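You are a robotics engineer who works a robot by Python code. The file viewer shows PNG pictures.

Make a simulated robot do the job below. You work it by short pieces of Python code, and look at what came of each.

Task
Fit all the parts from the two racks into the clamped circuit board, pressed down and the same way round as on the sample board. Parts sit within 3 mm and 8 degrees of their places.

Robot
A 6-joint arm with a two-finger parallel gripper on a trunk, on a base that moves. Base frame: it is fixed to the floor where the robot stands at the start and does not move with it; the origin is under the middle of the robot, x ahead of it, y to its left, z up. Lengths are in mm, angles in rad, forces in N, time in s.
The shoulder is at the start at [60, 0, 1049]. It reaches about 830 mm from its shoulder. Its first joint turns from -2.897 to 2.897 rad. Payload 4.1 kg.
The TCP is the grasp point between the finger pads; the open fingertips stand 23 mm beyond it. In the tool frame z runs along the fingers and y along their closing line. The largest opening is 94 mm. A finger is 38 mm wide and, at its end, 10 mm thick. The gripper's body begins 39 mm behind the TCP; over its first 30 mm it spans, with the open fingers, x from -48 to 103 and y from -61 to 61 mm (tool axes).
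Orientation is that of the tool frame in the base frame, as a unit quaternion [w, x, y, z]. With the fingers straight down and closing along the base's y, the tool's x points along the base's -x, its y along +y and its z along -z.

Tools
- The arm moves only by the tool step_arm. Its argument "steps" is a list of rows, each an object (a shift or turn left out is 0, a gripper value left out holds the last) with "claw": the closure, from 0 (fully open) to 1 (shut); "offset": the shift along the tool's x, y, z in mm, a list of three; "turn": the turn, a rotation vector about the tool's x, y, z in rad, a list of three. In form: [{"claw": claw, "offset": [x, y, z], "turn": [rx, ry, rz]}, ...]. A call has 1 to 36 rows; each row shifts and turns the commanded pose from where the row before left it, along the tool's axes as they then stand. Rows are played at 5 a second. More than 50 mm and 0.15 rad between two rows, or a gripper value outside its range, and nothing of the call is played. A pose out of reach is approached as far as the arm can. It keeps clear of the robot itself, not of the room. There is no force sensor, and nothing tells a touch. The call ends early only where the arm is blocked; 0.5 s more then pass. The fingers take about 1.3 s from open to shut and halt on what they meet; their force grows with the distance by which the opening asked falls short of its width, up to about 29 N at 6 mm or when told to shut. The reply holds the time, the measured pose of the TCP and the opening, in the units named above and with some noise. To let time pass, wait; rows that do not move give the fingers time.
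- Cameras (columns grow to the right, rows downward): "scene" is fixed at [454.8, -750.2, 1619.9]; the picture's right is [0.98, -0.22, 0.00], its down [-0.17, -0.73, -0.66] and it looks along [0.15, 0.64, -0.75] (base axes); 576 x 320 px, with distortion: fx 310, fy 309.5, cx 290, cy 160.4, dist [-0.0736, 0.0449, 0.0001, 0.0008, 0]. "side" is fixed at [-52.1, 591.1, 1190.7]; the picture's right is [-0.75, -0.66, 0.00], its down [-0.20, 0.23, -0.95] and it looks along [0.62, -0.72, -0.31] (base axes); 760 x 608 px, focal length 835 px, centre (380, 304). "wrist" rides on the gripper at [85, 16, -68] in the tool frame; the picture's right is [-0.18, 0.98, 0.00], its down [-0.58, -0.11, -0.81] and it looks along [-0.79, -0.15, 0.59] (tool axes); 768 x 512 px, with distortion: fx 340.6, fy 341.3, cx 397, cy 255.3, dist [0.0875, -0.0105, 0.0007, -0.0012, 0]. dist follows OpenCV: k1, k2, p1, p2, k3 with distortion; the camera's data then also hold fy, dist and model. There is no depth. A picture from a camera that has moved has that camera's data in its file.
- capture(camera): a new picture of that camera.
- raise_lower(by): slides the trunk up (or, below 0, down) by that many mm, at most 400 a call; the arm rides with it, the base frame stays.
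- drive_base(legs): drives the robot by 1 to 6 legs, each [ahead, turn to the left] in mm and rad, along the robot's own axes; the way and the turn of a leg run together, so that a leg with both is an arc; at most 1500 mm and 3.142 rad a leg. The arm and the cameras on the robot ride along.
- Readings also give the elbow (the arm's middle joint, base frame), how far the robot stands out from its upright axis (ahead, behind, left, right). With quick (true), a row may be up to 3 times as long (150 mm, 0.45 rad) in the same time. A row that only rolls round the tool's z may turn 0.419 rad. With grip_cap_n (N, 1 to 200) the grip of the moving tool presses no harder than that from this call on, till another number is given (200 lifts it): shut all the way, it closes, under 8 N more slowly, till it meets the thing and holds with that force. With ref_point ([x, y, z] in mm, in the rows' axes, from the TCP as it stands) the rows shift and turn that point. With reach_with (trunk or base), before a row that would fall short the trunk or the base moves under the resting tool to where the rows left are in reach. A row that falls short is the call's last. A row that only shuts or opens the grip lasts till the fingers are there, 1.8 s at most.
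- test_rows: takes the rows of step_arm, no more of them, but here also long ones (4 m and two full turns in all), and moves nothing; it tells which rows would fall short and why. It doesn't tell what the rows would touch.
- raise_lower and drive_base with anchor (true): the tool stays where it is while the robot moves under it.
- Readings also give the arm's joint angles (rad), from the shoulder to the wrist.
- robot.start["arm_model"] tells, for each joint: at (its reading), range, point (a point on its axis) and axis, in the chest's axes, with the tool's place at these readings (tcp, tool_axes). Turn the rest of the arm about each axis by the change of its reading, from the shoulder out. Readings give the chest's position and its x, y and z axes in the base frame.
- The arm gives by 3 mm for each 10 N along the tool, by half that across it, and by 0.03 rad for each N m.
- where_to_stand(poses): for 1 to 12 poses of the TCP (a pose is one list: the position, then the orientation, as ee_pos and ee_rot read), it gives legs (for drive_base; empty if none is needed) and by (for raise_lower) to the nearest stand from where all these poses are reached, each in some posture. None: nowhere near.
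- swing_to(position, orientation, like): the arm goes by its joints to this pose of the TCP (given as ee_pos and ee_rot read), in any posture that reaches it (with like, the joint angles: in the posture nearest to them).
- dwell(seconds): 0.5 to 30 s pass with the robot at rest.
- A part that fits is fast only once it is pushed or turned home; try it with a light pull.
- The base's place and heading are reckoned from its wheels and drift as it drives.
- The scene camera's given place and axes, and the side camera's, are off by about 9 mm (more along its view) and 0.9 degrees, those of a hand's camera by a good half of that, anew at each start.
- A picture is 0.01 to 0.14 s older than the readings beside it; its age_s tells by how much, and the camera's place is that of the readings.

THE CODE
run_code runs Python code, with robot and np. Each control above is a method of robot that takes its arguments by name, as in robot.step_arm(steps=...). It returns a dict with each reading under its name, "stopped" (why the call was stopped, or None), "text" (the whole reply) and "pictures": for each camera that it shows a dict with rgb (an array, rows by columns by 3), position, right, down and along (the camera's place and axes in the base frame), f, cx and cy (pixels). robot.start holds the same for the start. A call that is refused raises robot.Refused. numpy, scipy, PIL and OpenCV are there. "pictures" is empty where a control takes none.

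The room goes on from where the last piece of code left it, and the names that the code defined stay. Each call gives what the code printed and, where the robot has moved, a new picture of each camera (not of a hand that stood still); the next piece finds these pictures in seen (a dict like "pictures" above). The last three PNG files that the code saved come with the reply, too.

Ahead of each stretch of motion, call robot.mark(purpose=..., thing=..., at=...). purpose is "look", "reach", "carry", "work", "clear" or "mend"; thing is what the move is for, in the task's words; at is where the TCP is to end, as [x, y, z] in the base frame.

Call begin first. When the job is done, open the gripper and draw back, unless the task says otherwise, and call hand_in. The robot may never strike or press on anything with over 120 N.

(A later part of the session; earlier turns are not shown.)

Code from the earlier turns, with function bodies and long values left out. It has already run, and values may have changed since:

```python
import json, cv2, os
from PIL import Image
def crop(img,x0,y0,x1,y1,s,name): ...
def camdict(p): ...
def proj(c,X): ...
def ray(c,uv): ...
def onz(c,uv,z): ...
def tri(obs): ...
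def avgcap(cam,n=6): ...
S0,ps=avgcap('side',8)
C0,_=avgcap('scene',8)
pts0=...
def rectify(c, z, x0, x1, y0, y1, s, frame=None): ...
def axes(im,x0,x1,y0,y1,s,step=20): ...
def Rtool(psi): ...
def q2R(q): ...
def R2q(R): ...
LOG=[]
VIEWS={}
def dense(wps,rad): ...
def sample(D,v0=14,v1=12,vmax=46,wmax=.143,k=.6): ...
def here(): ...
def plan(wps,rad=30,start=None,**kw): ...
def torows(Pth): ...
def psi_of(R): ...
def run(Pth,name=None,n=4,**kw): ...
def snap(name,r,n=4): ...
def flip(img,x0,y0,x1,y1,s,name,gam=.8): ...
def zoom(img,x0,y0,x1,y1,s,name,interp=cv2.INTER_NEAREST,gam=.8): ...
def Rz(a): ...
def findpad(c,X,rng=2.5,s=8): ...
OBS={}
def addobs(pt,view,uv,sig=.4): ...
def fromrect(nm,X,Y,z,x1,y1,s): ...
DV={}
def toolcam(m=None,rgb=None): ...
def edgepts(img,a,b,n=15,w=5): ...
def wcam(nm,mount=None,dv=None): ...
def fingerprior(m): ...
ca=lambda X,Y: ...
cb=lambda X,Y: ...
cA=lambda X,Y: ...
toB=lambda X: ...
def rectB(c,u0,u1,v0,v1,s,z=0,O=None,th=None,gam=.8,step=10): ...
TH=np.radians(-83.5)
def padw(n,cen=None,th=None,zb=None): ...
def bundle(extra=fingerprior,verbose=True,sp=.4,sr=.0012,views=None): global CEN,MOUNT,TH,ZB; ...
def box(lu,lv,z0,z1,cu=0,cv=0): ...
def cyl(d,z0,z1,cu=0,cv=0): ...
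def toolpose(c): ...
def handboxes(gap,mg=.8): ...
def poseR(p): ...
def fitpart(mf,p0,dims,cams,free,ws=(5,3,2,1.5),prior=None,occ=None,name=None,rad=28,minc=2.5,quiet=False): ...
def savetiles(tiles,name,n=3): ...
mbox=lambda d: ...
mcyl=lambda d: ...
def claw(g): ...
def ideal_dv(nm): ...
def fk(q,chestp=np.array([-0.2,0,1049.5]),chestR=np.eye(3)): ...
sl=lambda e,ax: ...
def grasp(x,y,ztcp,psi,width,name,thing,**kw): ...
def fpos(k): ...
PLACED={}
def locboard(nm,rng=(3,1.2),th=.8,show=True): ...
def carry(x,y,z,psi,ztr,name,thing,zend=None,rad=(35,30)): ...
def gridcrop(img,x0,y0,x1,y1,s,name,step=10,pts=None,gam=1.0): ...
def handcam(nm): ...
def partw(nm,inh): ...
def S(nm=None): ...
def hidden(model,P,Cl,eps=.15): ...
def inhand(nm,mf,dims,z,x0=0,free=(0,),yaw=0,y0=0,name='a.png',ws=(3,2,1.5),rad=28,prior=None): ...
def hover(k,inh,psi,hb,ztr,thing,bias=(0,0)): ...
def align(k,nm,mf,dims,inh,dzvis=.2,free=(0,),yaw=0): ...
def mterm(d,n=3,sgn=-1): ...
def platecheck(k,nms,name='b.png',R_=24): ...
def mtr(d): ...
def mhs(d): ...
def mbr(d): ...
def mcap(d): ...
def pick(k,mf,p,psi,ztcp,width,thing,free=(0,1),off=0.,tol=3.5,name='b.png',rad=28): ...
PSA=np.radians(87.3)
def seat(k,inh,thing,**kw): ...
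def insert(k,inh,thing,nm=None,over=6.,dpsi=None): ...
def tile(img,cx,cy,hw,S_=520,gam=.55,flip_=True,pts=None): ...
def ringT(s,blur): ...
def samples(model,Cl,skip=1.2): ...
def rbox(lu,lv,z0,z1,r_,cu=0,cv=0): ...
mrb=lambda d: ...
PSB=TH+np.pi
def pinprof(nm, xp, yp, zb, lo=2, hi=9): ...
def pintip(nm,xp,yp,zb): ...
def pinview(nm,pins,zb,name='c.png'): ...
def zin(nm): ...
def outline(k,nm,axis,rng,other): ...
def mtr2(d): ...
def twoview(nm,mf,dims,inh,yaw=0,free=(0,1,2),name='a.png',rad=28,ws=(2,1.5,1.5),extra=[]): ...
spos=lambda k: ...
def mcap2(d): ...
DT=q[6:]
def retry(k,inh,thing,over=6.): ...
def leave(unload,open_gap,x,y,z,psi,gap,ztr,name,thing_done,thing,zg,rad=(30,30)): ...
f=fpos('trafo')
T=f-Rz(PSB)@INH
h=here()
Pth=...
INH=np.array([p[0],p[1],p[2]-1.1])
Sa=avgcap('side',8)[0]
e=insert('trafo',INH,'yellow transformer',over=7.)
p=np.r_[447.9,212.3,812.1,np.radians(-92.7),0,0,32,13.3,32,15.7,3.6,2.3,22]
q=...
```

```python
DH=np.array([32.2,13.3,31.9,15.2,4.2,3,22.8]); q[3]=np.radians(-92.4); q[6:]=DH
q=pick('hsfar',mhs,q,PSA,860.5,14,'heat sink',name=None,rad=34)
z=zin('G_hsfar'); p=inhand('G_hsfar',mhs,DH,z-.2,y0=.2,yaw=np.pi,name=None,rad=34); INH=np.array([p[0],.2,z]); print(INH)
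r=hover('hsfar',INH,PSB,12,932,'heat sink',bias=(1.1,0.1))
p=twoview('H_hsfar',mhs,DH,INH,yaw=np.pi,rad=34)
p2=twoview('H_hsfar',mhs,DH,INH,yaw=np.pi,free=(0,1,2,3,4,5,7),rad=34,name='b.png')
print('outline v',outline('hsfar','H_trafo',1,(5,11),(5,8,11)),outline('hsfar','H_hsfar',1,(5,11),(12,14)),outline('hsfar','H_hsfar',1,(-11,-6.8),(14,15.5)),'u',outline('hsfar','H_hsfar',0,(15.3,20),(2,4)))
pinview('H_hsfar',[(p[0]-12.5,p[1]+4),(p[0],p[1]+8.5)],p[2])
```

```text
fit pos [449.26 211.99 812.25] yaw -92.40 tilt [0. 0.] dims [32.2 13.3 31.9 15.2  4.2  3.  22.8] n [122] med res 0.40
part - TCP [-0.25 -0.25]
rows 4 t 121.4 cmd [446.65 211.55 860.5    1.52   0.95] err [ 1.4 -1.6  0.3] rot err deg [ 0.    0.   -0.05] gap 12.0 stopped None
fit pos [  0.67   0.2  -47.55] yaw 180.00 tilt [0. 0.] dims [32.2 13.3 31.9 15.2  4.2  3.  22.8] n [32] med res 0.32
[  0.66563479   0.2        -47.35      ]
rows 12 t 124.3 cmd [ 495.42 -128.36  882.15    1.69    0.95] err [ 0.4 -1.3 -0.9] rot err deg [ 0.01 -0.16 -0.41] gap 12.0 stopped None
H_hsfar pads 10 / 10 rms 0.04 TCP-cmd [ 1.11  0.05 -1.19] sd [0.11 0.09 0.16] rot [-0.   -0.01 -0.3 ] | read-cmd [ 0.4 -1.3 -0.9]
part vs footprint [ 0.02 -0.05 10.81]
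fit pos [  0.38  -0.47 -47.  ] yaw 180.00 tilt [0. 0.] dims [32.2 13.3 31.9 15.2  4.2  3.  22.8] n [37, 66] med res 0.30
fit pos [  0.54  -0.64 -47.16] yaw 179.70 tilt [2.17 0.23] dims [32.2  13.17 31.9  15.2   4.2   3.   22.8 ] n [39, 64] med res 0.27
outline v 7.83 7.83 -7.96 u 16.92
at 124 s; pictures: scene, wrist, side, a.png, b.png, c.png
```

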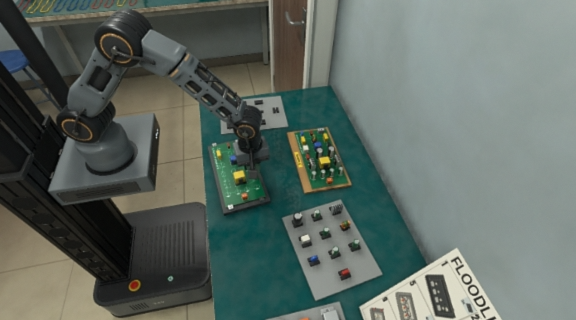

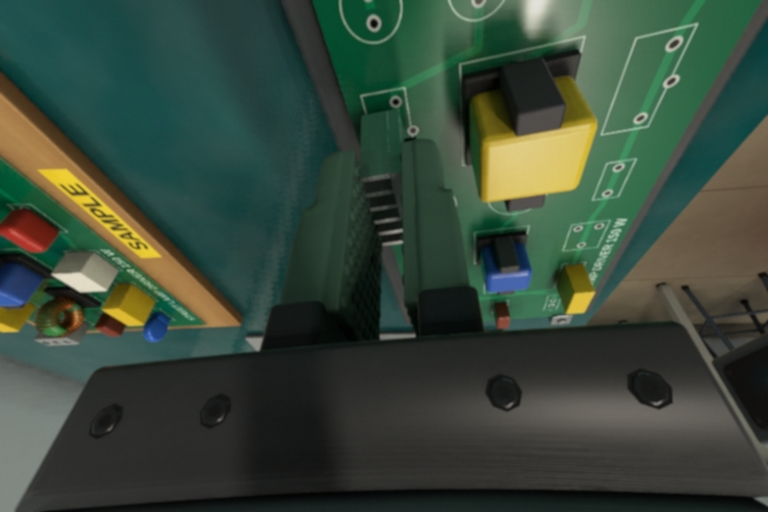

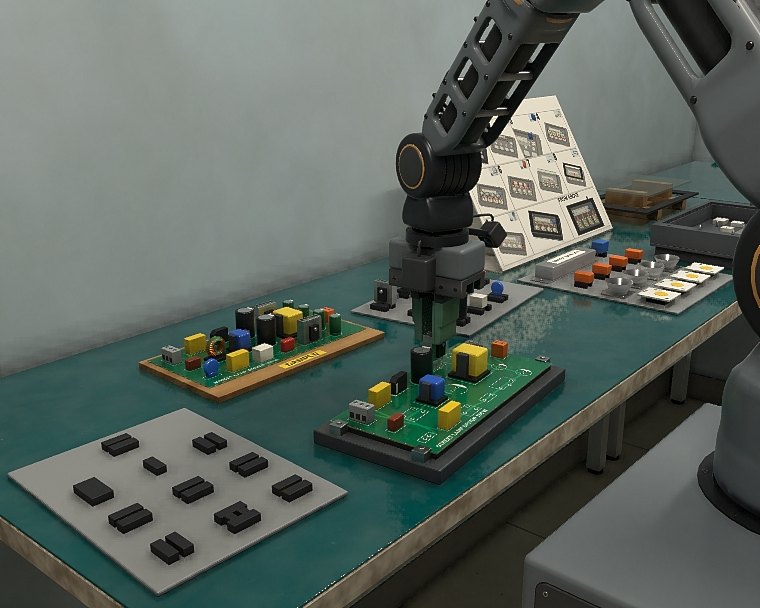

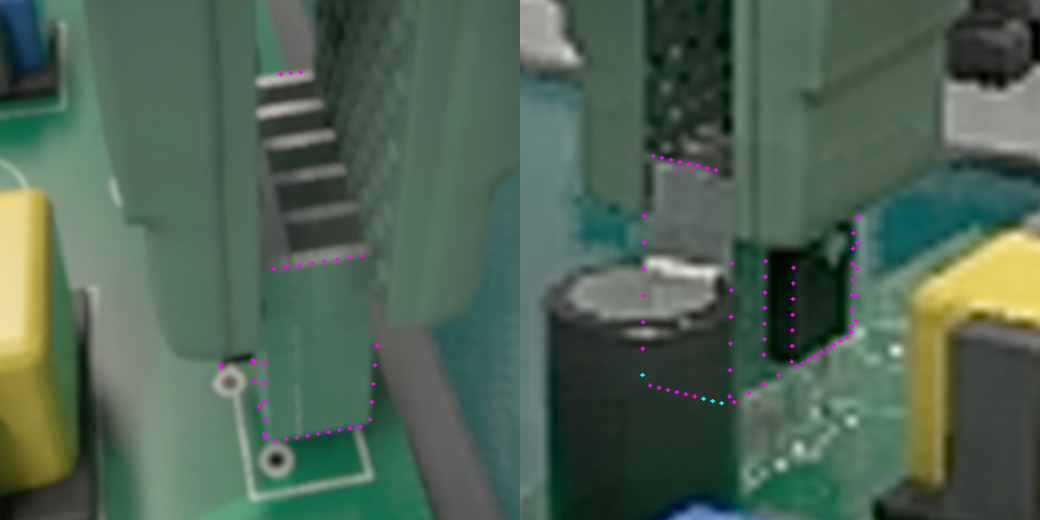

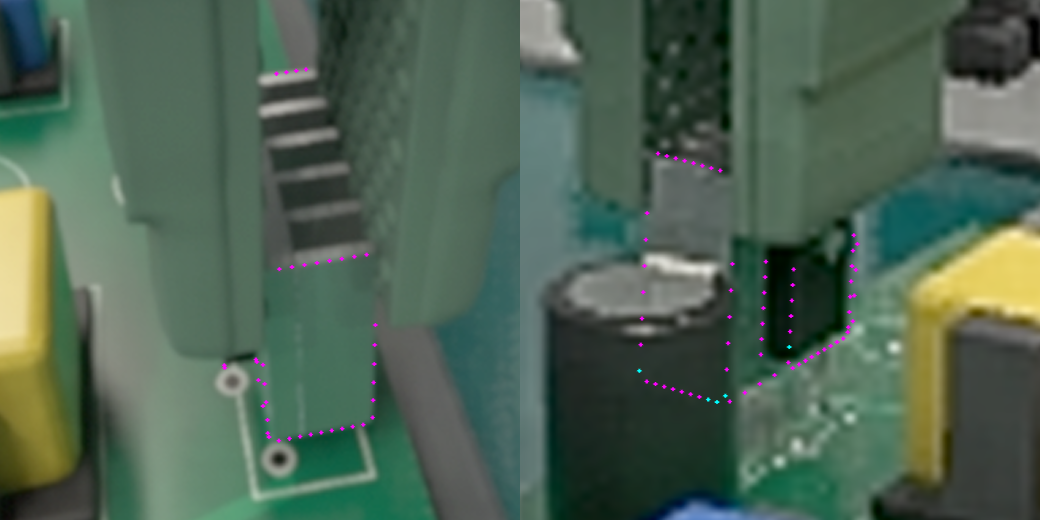

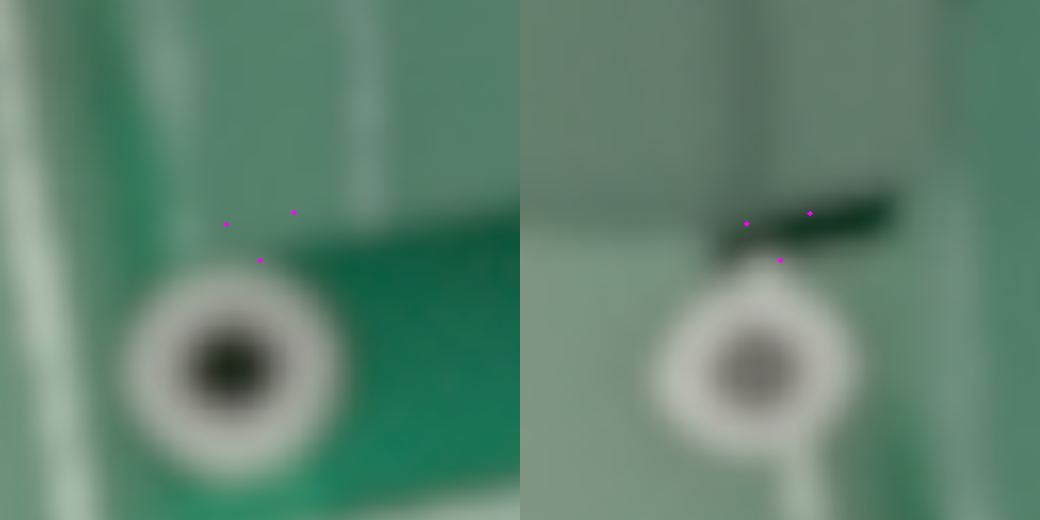

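```python
INH=np.array([.58,-.25,-47.35]); print(np.round((partw('H_hsfar',INH)-fpos('hsfar'))@Rz(TH),2))
e=insert('hsfar',INH,'heat sink',over=6.)
nm='P_hsfar' if e is not None else 'D_hsfar'
platecheck('hsfar',['H_hsfar','D_hsfar',nm],'p.png')
p=inhand(nm,mhs,DH,-47.45,.58,y0=-.4,yaw=np.pi,free=(0,1,4),rad=34)
```

```text
[ 0.14  0.46 10.81]
rows 4 t 125.4 cmd [ 494.95 -128.27  872.84    1.69    0.95] err [ 1.1 -0.7  0.6] rot err deg [ 0.01 -0.16  0.1 ] gap 12.0 stopped None
D_hsfar pads 11 / 11 rms 0.03 TCP-cmd [ 1.26  0.26 -0.52] sd [0.08 0.07 0.16] rot [-0.04  0.01 -0.09] | read-cmd [ 1.1 -0.7  0.6]
 pins in? [0.12 0.17 2.17]
rows 3 t 126.2 cmd [ 494.95 -128.27  865.34    1.69    0.95] err [ 1.7 -0.9  5.3] rot err deg [ 0.09 -0.08 -0.06] gap 12.0 stopped None
P_hsfar pads 10 / 10 rms 0.05 TCP-cmd [1.76 0.16 5.01] sd [0.08 0.07 0.16] rot [-0.03  0.11 -0.11] | read-cmd [ 1.7 -0.9  5.3]
 pressed [0.54 0.09 0.19]
fit pos [  0.5   -0.2  -47.45] yaw 180.00 tilt [1.41 0.  ] dims [32.2 13.3 31.9 15.2  4.2  3.  22.8] n [39] med res 0.37
at 126 s; pictures: scene, wrist, side, p.png, a.png
```

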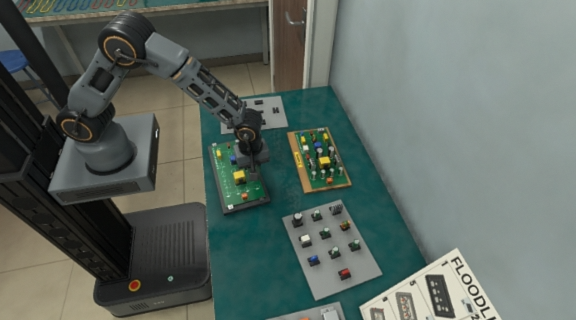

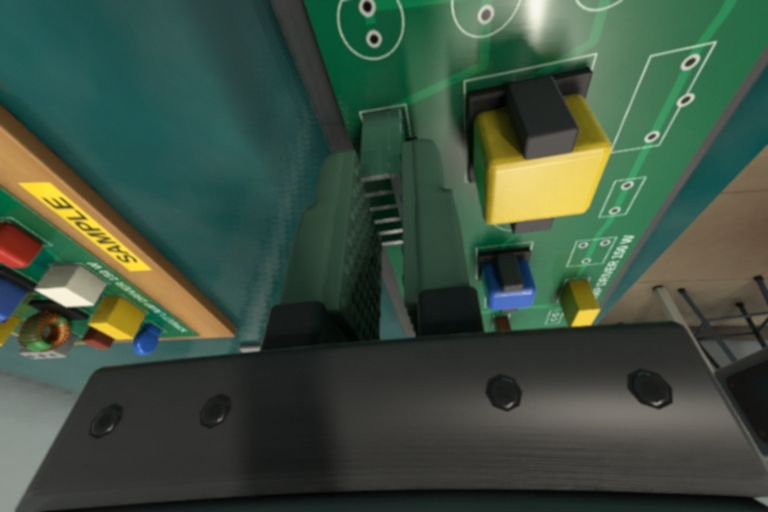

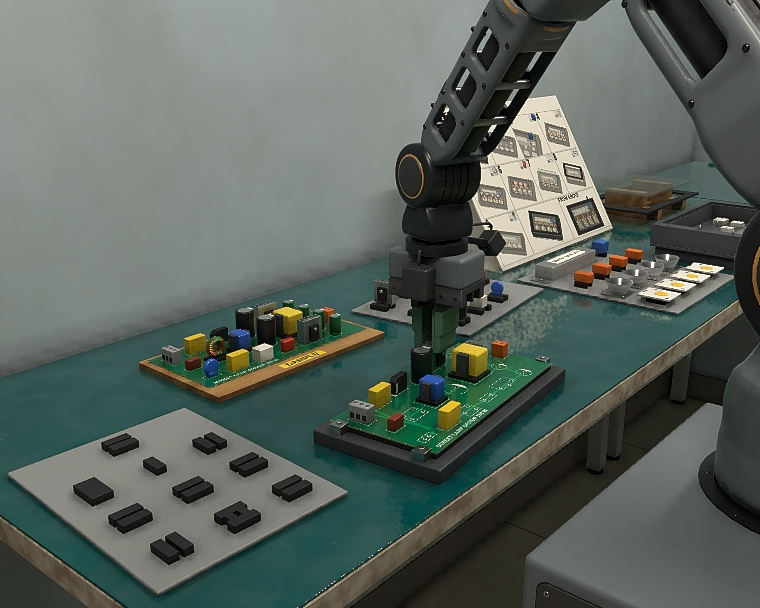

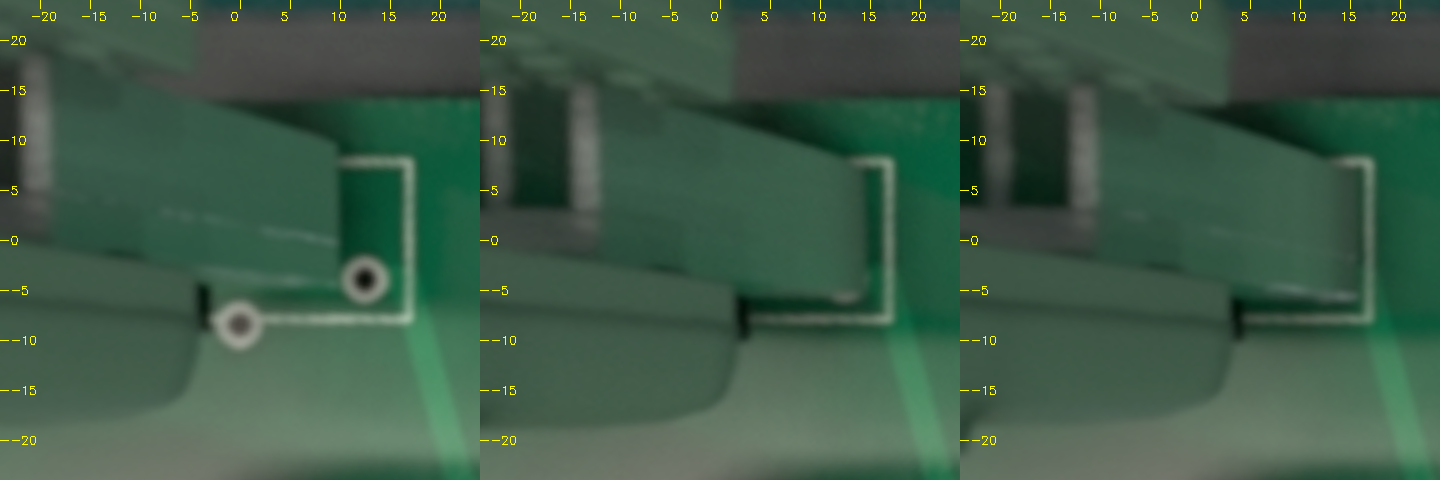

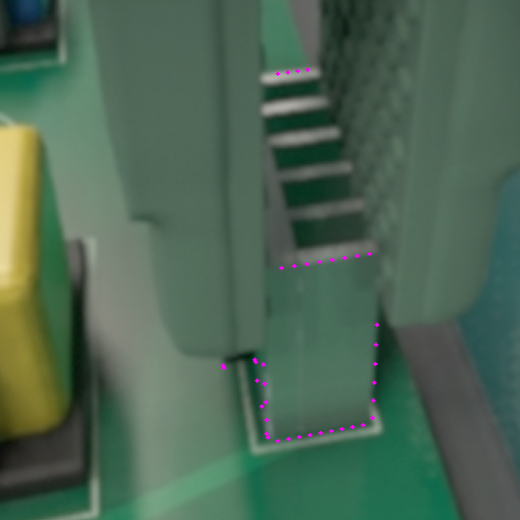

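```python
PLACED['hsfar']=1
Sc=S(); cc=lambda X,Y:(340+X/7-.5,240+Y/7-.5); cw=lambda X,Y:(260+X/3-.5,Y/3-.5)
top={'gA':(cc(562,373),cw(487,700)),'gB':(cc(710,295),cw(383,720)),'gC':(cc(846,227),cw(283,740)),'gD':(cc(604,184),cw(321,798)),'capmid':(cc(827,372),cw(457,637)),'relay':(cc(970,387),cw(343,633)),'red':(cc(975,205),cw(190,744)),'var':(cc(1100,290),cw(237,668)),'toroid':(cc(460,238),cw(416,783)),'hsnear':(cc(315,286),cw(506,770))}
RB={}
for k,(a,b_) in top.items():
    X,e=tri([(Sc,a),(wcam('W0'),b_)]); RB[k]=X; print(k,np.round(X,1),e)
print('rack corners',[np.round(tri([(Sc,pts0[k][0][1]),(wcam('W0'),pts0[k][1][1])])[0],1) for k in('B++','B-+','B--','B+-')])
print('table edge',[np.round(onz(Sc,np.array(uv,float),802),0) for uv in[(580,411.5),(470,489),(700,326)]])
for z in(840,860,880): print(z,[np.round(onz(Sc,np.array(uv,float),z),0) for uv in[(524,557),(706,403)]])
print([np.round(tri([(Sc,(706,403)),(C0,(154.5,180))])[0]),tri([(Sc,(706,403)),(C0,(154.5,180))])[1]])
b=(-600,600,-900,500,.9)
Image.fromarray(np.hstack([axes(rectify(c,0,*b),*b,step=100) for c in(C0,)])).save('a.png')
Image.fromarray(axes(np.maximum(rectify(wcam('H_grey'),0,*b),0),*b,step=100)).save('b.png')
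```

```text
gA [ 658.5 -304.3  837.2] [array([-0.4, -0.4]), array([-0.2, -0.5])]
gB [ 665.7 -364.8  837.9] [array([0.1, 0.1]), array([0. , 0.1])]
gC [ 674.3 -426.2  837.5] [array([0.3, 0.3]), array([0.1, 0.3])]
gD [ 736.7 -419.3  837.5] [array([0.3, 0.4]), array([0.1, 0.4])]
capmid [ 596.8 -312.2  847.1] [array([0.2, 0.2]), array([0.1, 0.2])]
relay [ 604.  -373.5  827.4] [array([0.4, 0.4]), array([0.2, 0.5])]
red [ 680.5 -486.2  828. ] [array([0.6, 0.6]), array([0.3, 0.7])]
var [ 613.3 -434.7  833.2] [array([0.1, 0.1]), array([0.1, 0.1])]
toroid [ 727.4 -356.5  840.4] [array([0.2, 0.3]), array([0.1, 0.3])]
hsnear [ 720.3 -300.1  843.5] [array([0.3, 0.4]), array([0.1, 0.4])]
rack corners [array([ 748.8, -256.3,  803.1]), array([ 556.5, -282.3,  802.7]), array([ 592.2, -537.2,  801.5]), array([ 783.7, -510.1,  802.9])]
table edge [array([ 328., -168.,  802.]), array([325.,  41., 802.]), array([ 335., -522.,  802.])]
840 [array([206., 144., 840.]), array([ 206., -194.,  840.])]
860 [array([192., 169., 860.]), array([ 191., -149.,  860.])]
880 [array([177., 195., 880.]), array([ 177., -105.,  880.])]
[array([ 177., -103.,  881.]), [array([-1.5, -0.1]), array([-0.4,  0.2])]]
at 126 s; pictures: a.png, b.png
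```

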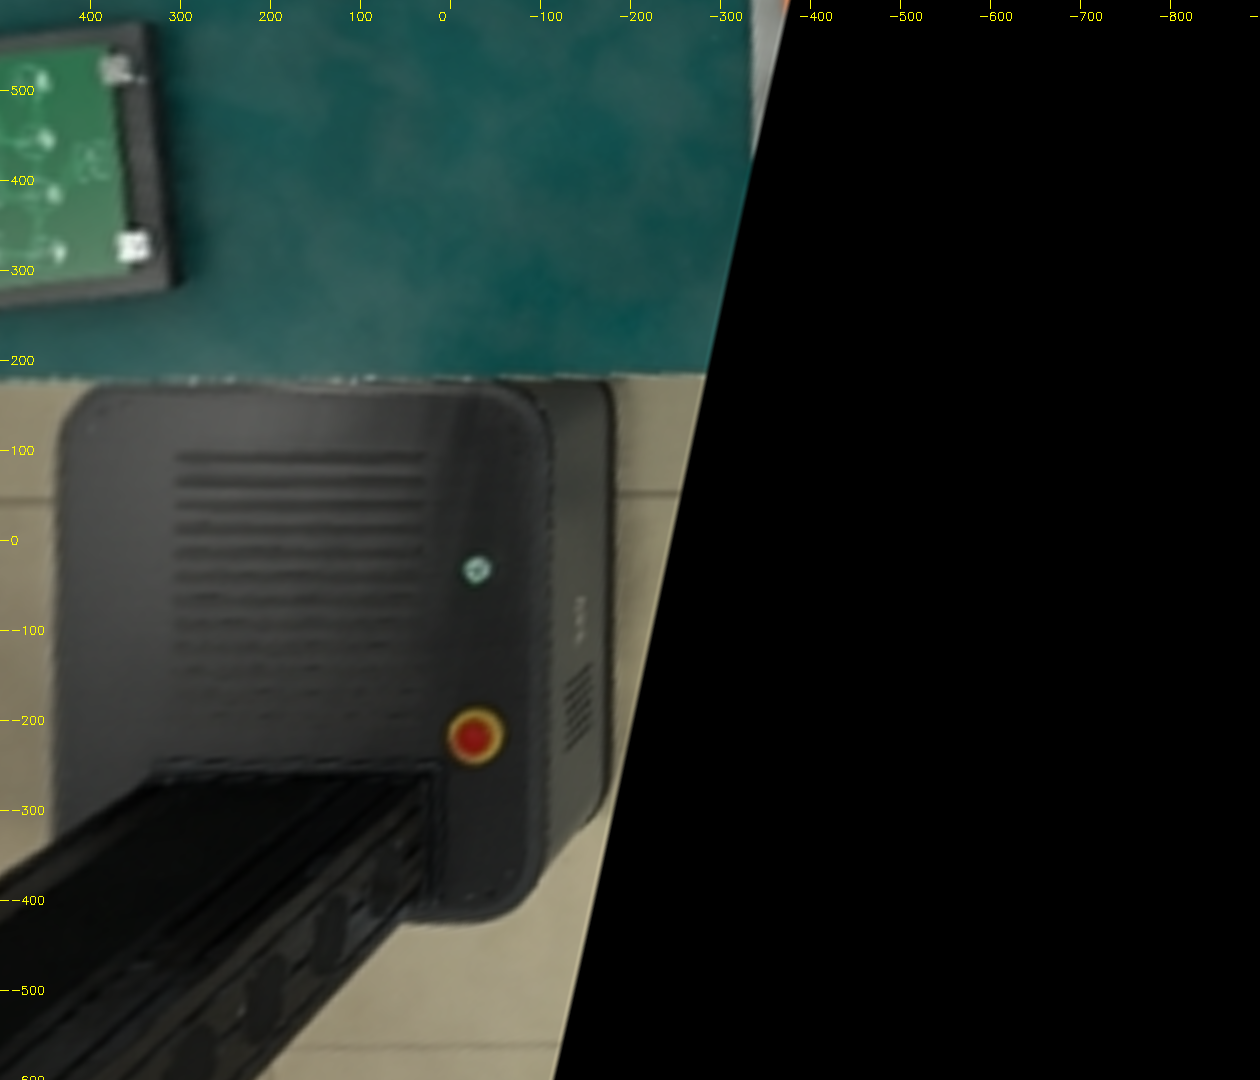

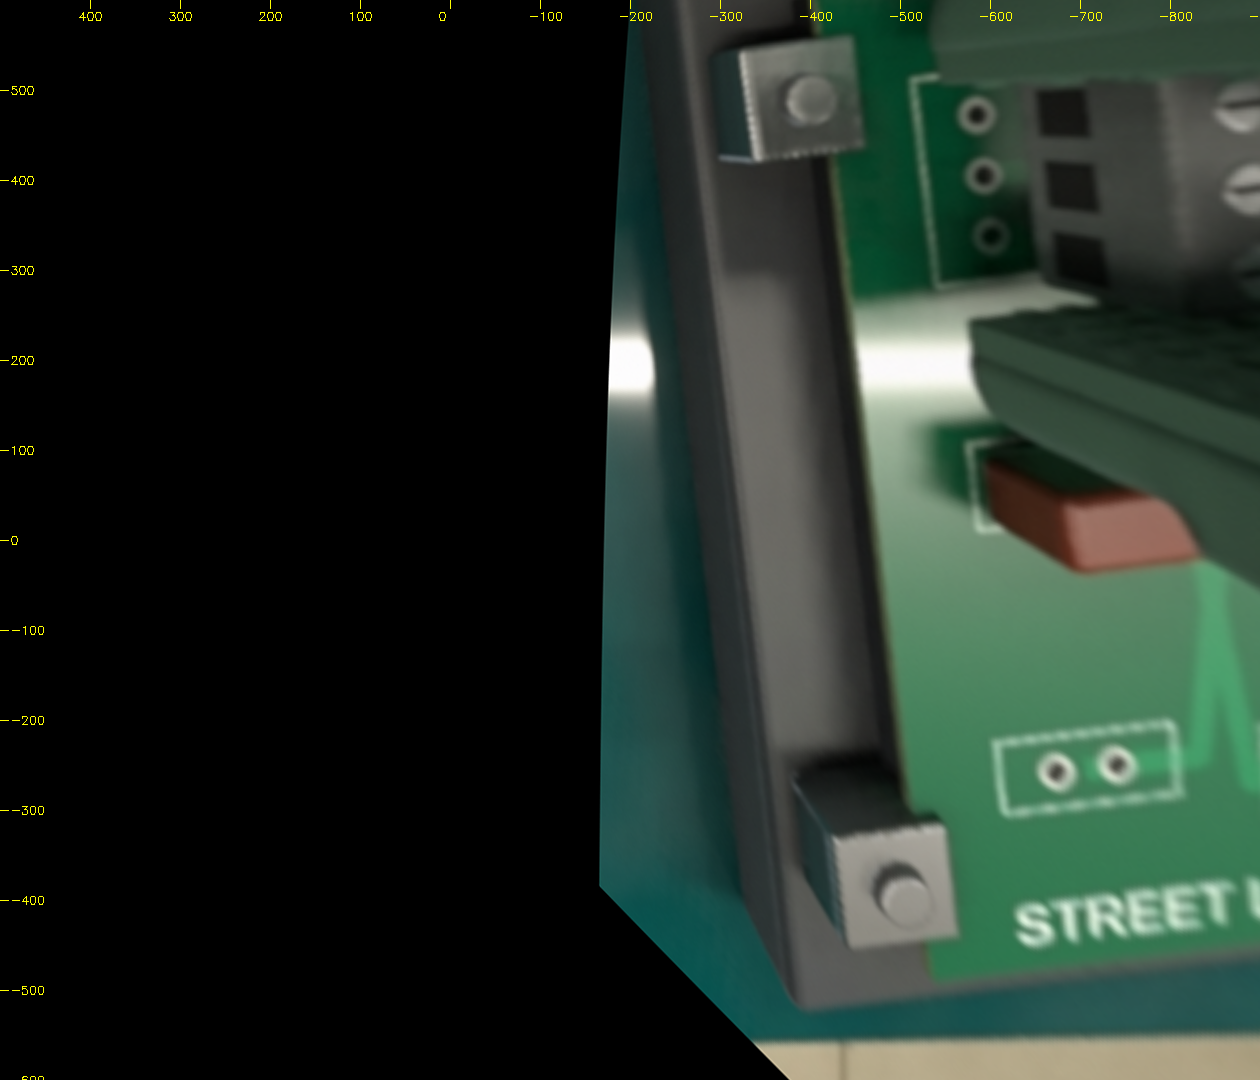

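```python
h=np.array(here()); robot.mark(purpose='clear',thing='heat sink',at=[500,-50,945])
u=h+[0,0,6.2,0,0]; o=u.copy(); o[4]=claw(19); run([u,o]); h=here()
Pth=plan([[h[0],h[1],915,h[3],h[4]],[500,-50,945,np.radians(7.5),h[4]]],rad=22,v0=12,v1=10,k=.7); Pth[6:,4]=claw(29)
r0=run(Pth,'X0'); print(r0['text'])
gridcrop(VIEWS['X0']['side'],330,320,570,470,6,'b.png',gam=.7)
assert r0['finger_gap']>27
```

```text
rows 2 t 127.2 cmd [ 494.95 -128.27  871.54    1.69    0.8 ] err [ 0.6 -0.8  0.1] rot err deg [-0.02  0.32 -0.06] gap 19.5 stopped None
rows 13 t 130.2 cmd [500.   -50.   945.     0.13   0.69] err [ 1.4 -1.4  0.6] rot err deg [-0.01  0.11  0.07] gap 28.8 stopped None
t: 130.2
ee_pos: [501.4, -51.4, 945.6]
ee_rot: [-0.001, -0.066, 0.998, 0.0]
finger_gap: 28.8
joint angles: [0.112, 0.443, 0.0, 1.845, -0.003, 0.857, -0.243]
elbow: [221.5, -18.1, 1315.2]
joints allow a turn about the tool's z of: [3.142, -2.618]
trunk travel left (down, up): [-479.0, 111.0]
robot x, y, heading: [5.1, -1.4, -0.002]
stands out: [551.0, 255.0, 274.0, 268.0]
chest position: [1.1, 0.9, 1049.2]
chest axes: [[1.0, 0.0, 0.0], [0.0, 1.0, 0.0], [0.0, 0.0, 1.0]]
at 130 s; pictures: scene, wrist, side, b.png
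```

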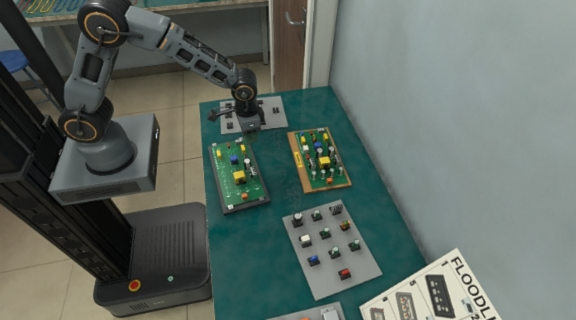

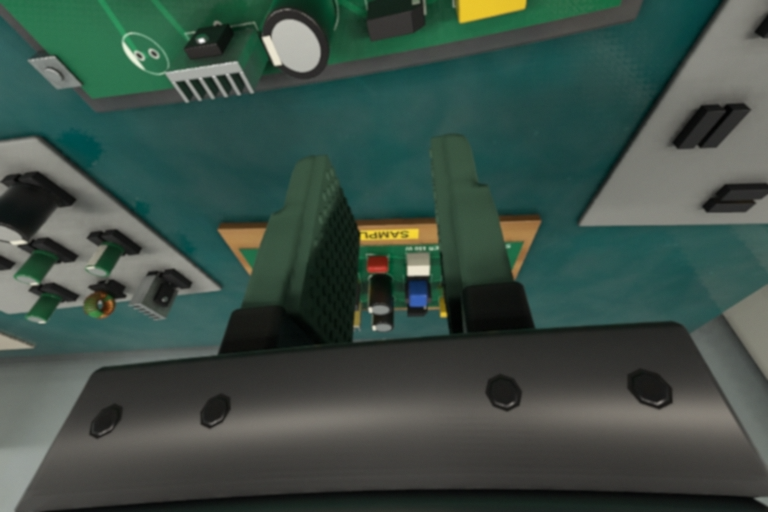

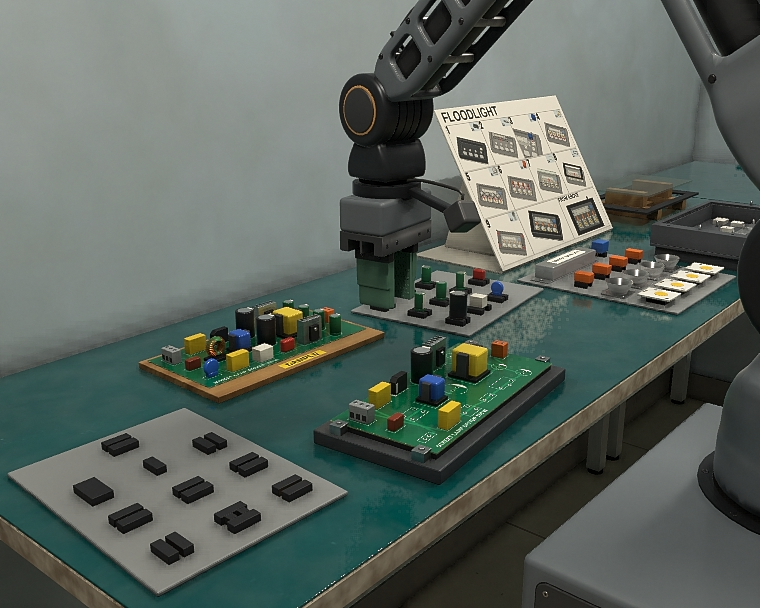

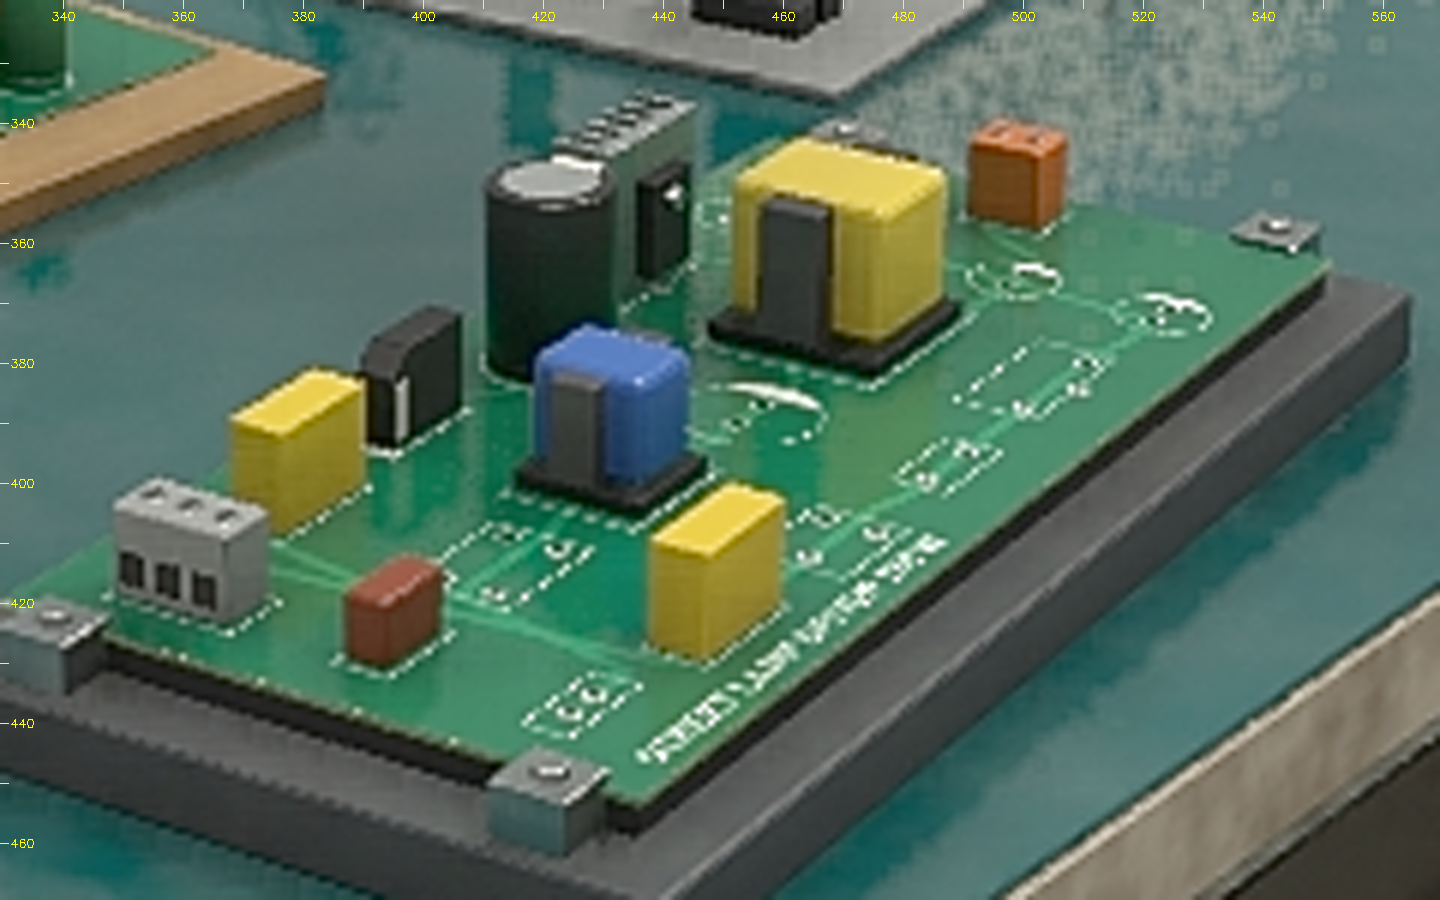

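```python
robot.mark(purpose='reach',thing='white relay in the right rack',at=[595,-373,945])
rd=robot.drive_base(legs=[[0,-1.55],[240,0],[132,1.55]]); print(rd['text'])
```

```text
t: 139.6
ee_pos: [590.7, -381.0, 943.8]
ee_rot: [-0.001, -0.06, 0.998, -0.001]
finger_gap: 28.8
joint angles: [0.113, 0.445, 0.0, 1.841, -0.003, 0.857, -0.246]
elbow: [317.4, -344.1, 1315.7]
trunk travel left (down, up): [-479.0, 111.0]
robot x, y, heading: [86.3, -324.6, -0.014]
stands out: [552.0, 264.0, 274.0, 268.0]
chest position: [88.9, -320.2, 1049.4]
chest axes: [[0.9999, -0.0153, 0.0002], [0.0153, 0.9999, 0.0], [-0.0002, 0.0, 1.0]]
at 140 s; pictures: scene, wrist, side
```

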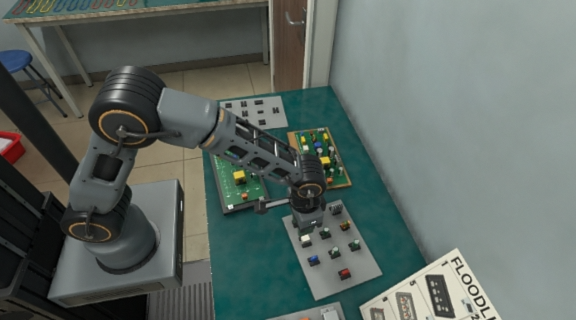

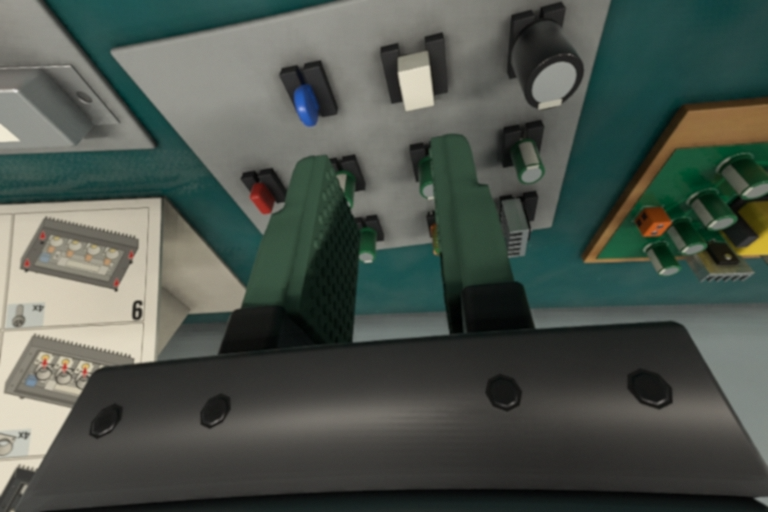

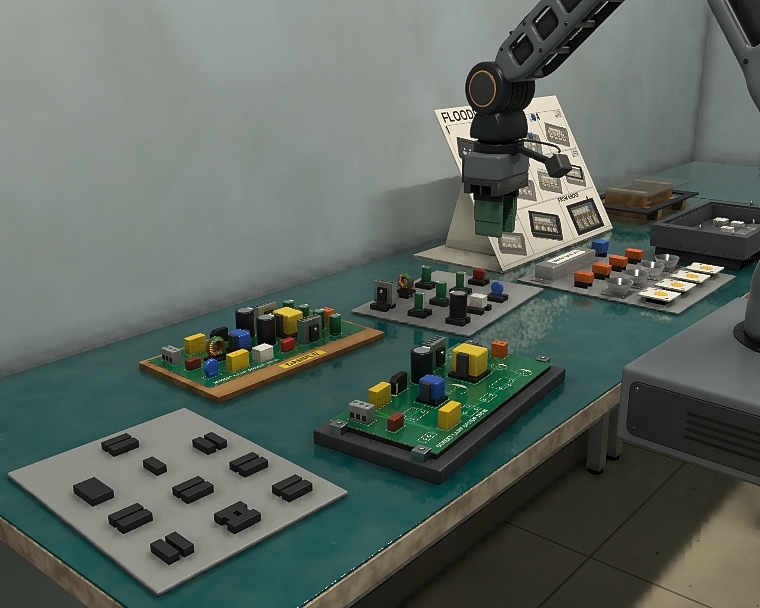

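```python
import inspect
print(LOG[-1])
c,ps=avgcap('wrist',6)
for p in ps: print(p['pictures']['wrist']['position'],p['pictures']['wrist']['along'])
print(ps[-1]['text'])
CHn=np.array(rd['chest position']); CR=np.array(rd['chest axes']).T
print(fk(rd['joint angles'],CHn,CR))
print(fk(LOG[-1]['q']))
Image.fromarray(cv2.resize(c['rgb'],None,fx=2,fy=2,interpolation=cv2.INTER_CUBIC)).save('a.png')
s,_=avgcap('side',3); Image.fromarray(s['rgb']).save('b.png')
s,_=avgcap('scene',3); Image.fromarray(cv2.resize(s['rgb'],None,fx=2.5,fy=2.5,interpolation=cv2.INTER_CUBIC)).save('c.png')
```

```text
{'cmd': array([500.        , -50.        , 945.        ,   0.13089969,   0.69148936]), 'pos': [501.4, -51.4, 945.6], 'rot': [-0.001, -0.066, 0.998, 0.0], 'gap': 28.8, 'q': [0.112, 0.443, 0.0, 1.845, -0.003, 0.857, -0.243], 't': 130.2}
[ 502.2 -374.1 1014.8] [ 0.8029 -0.0538 -0.5937]
[ 502.2 -374.1 1014.8] [ 0.8029 -0.0538 -0.5937]
[ 502.2 -374.1 1014.8] [ 0.8029 -0.0538 -0.5937]
[ 502.2 -374.1 1014.8] [ 0.8029 -0.0538 -0.5937]
[ 502.2 -374.1 1014.8] [ 0.8029 -0.0538 -0.5937]
[ 502.2 -374.1 1014.8] [ 0.8029 -0.0538 -0.5937]
taken
(array([ 590.12077637, -378.45261391,  945.17336011]), array([[-0.99285046, -0.11949951, -0.0014071 ],
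       [-0.11949638,  0.99284953, -0.00213207],
       [ 0.00165216, -0.00195165, -0.99999676]]))
(array([500.6081214 , -49.99234492, 944.95178084]), array([[-0.9911505 , -0.13269526, -0.00355959],
       [-0.13268903,  0.99115584, -0.00193457],
       [ 0.00378482, -0.00144513, -0.9999918 ]]))
at 140 s; pictures: a.png, b.png, c.png
```

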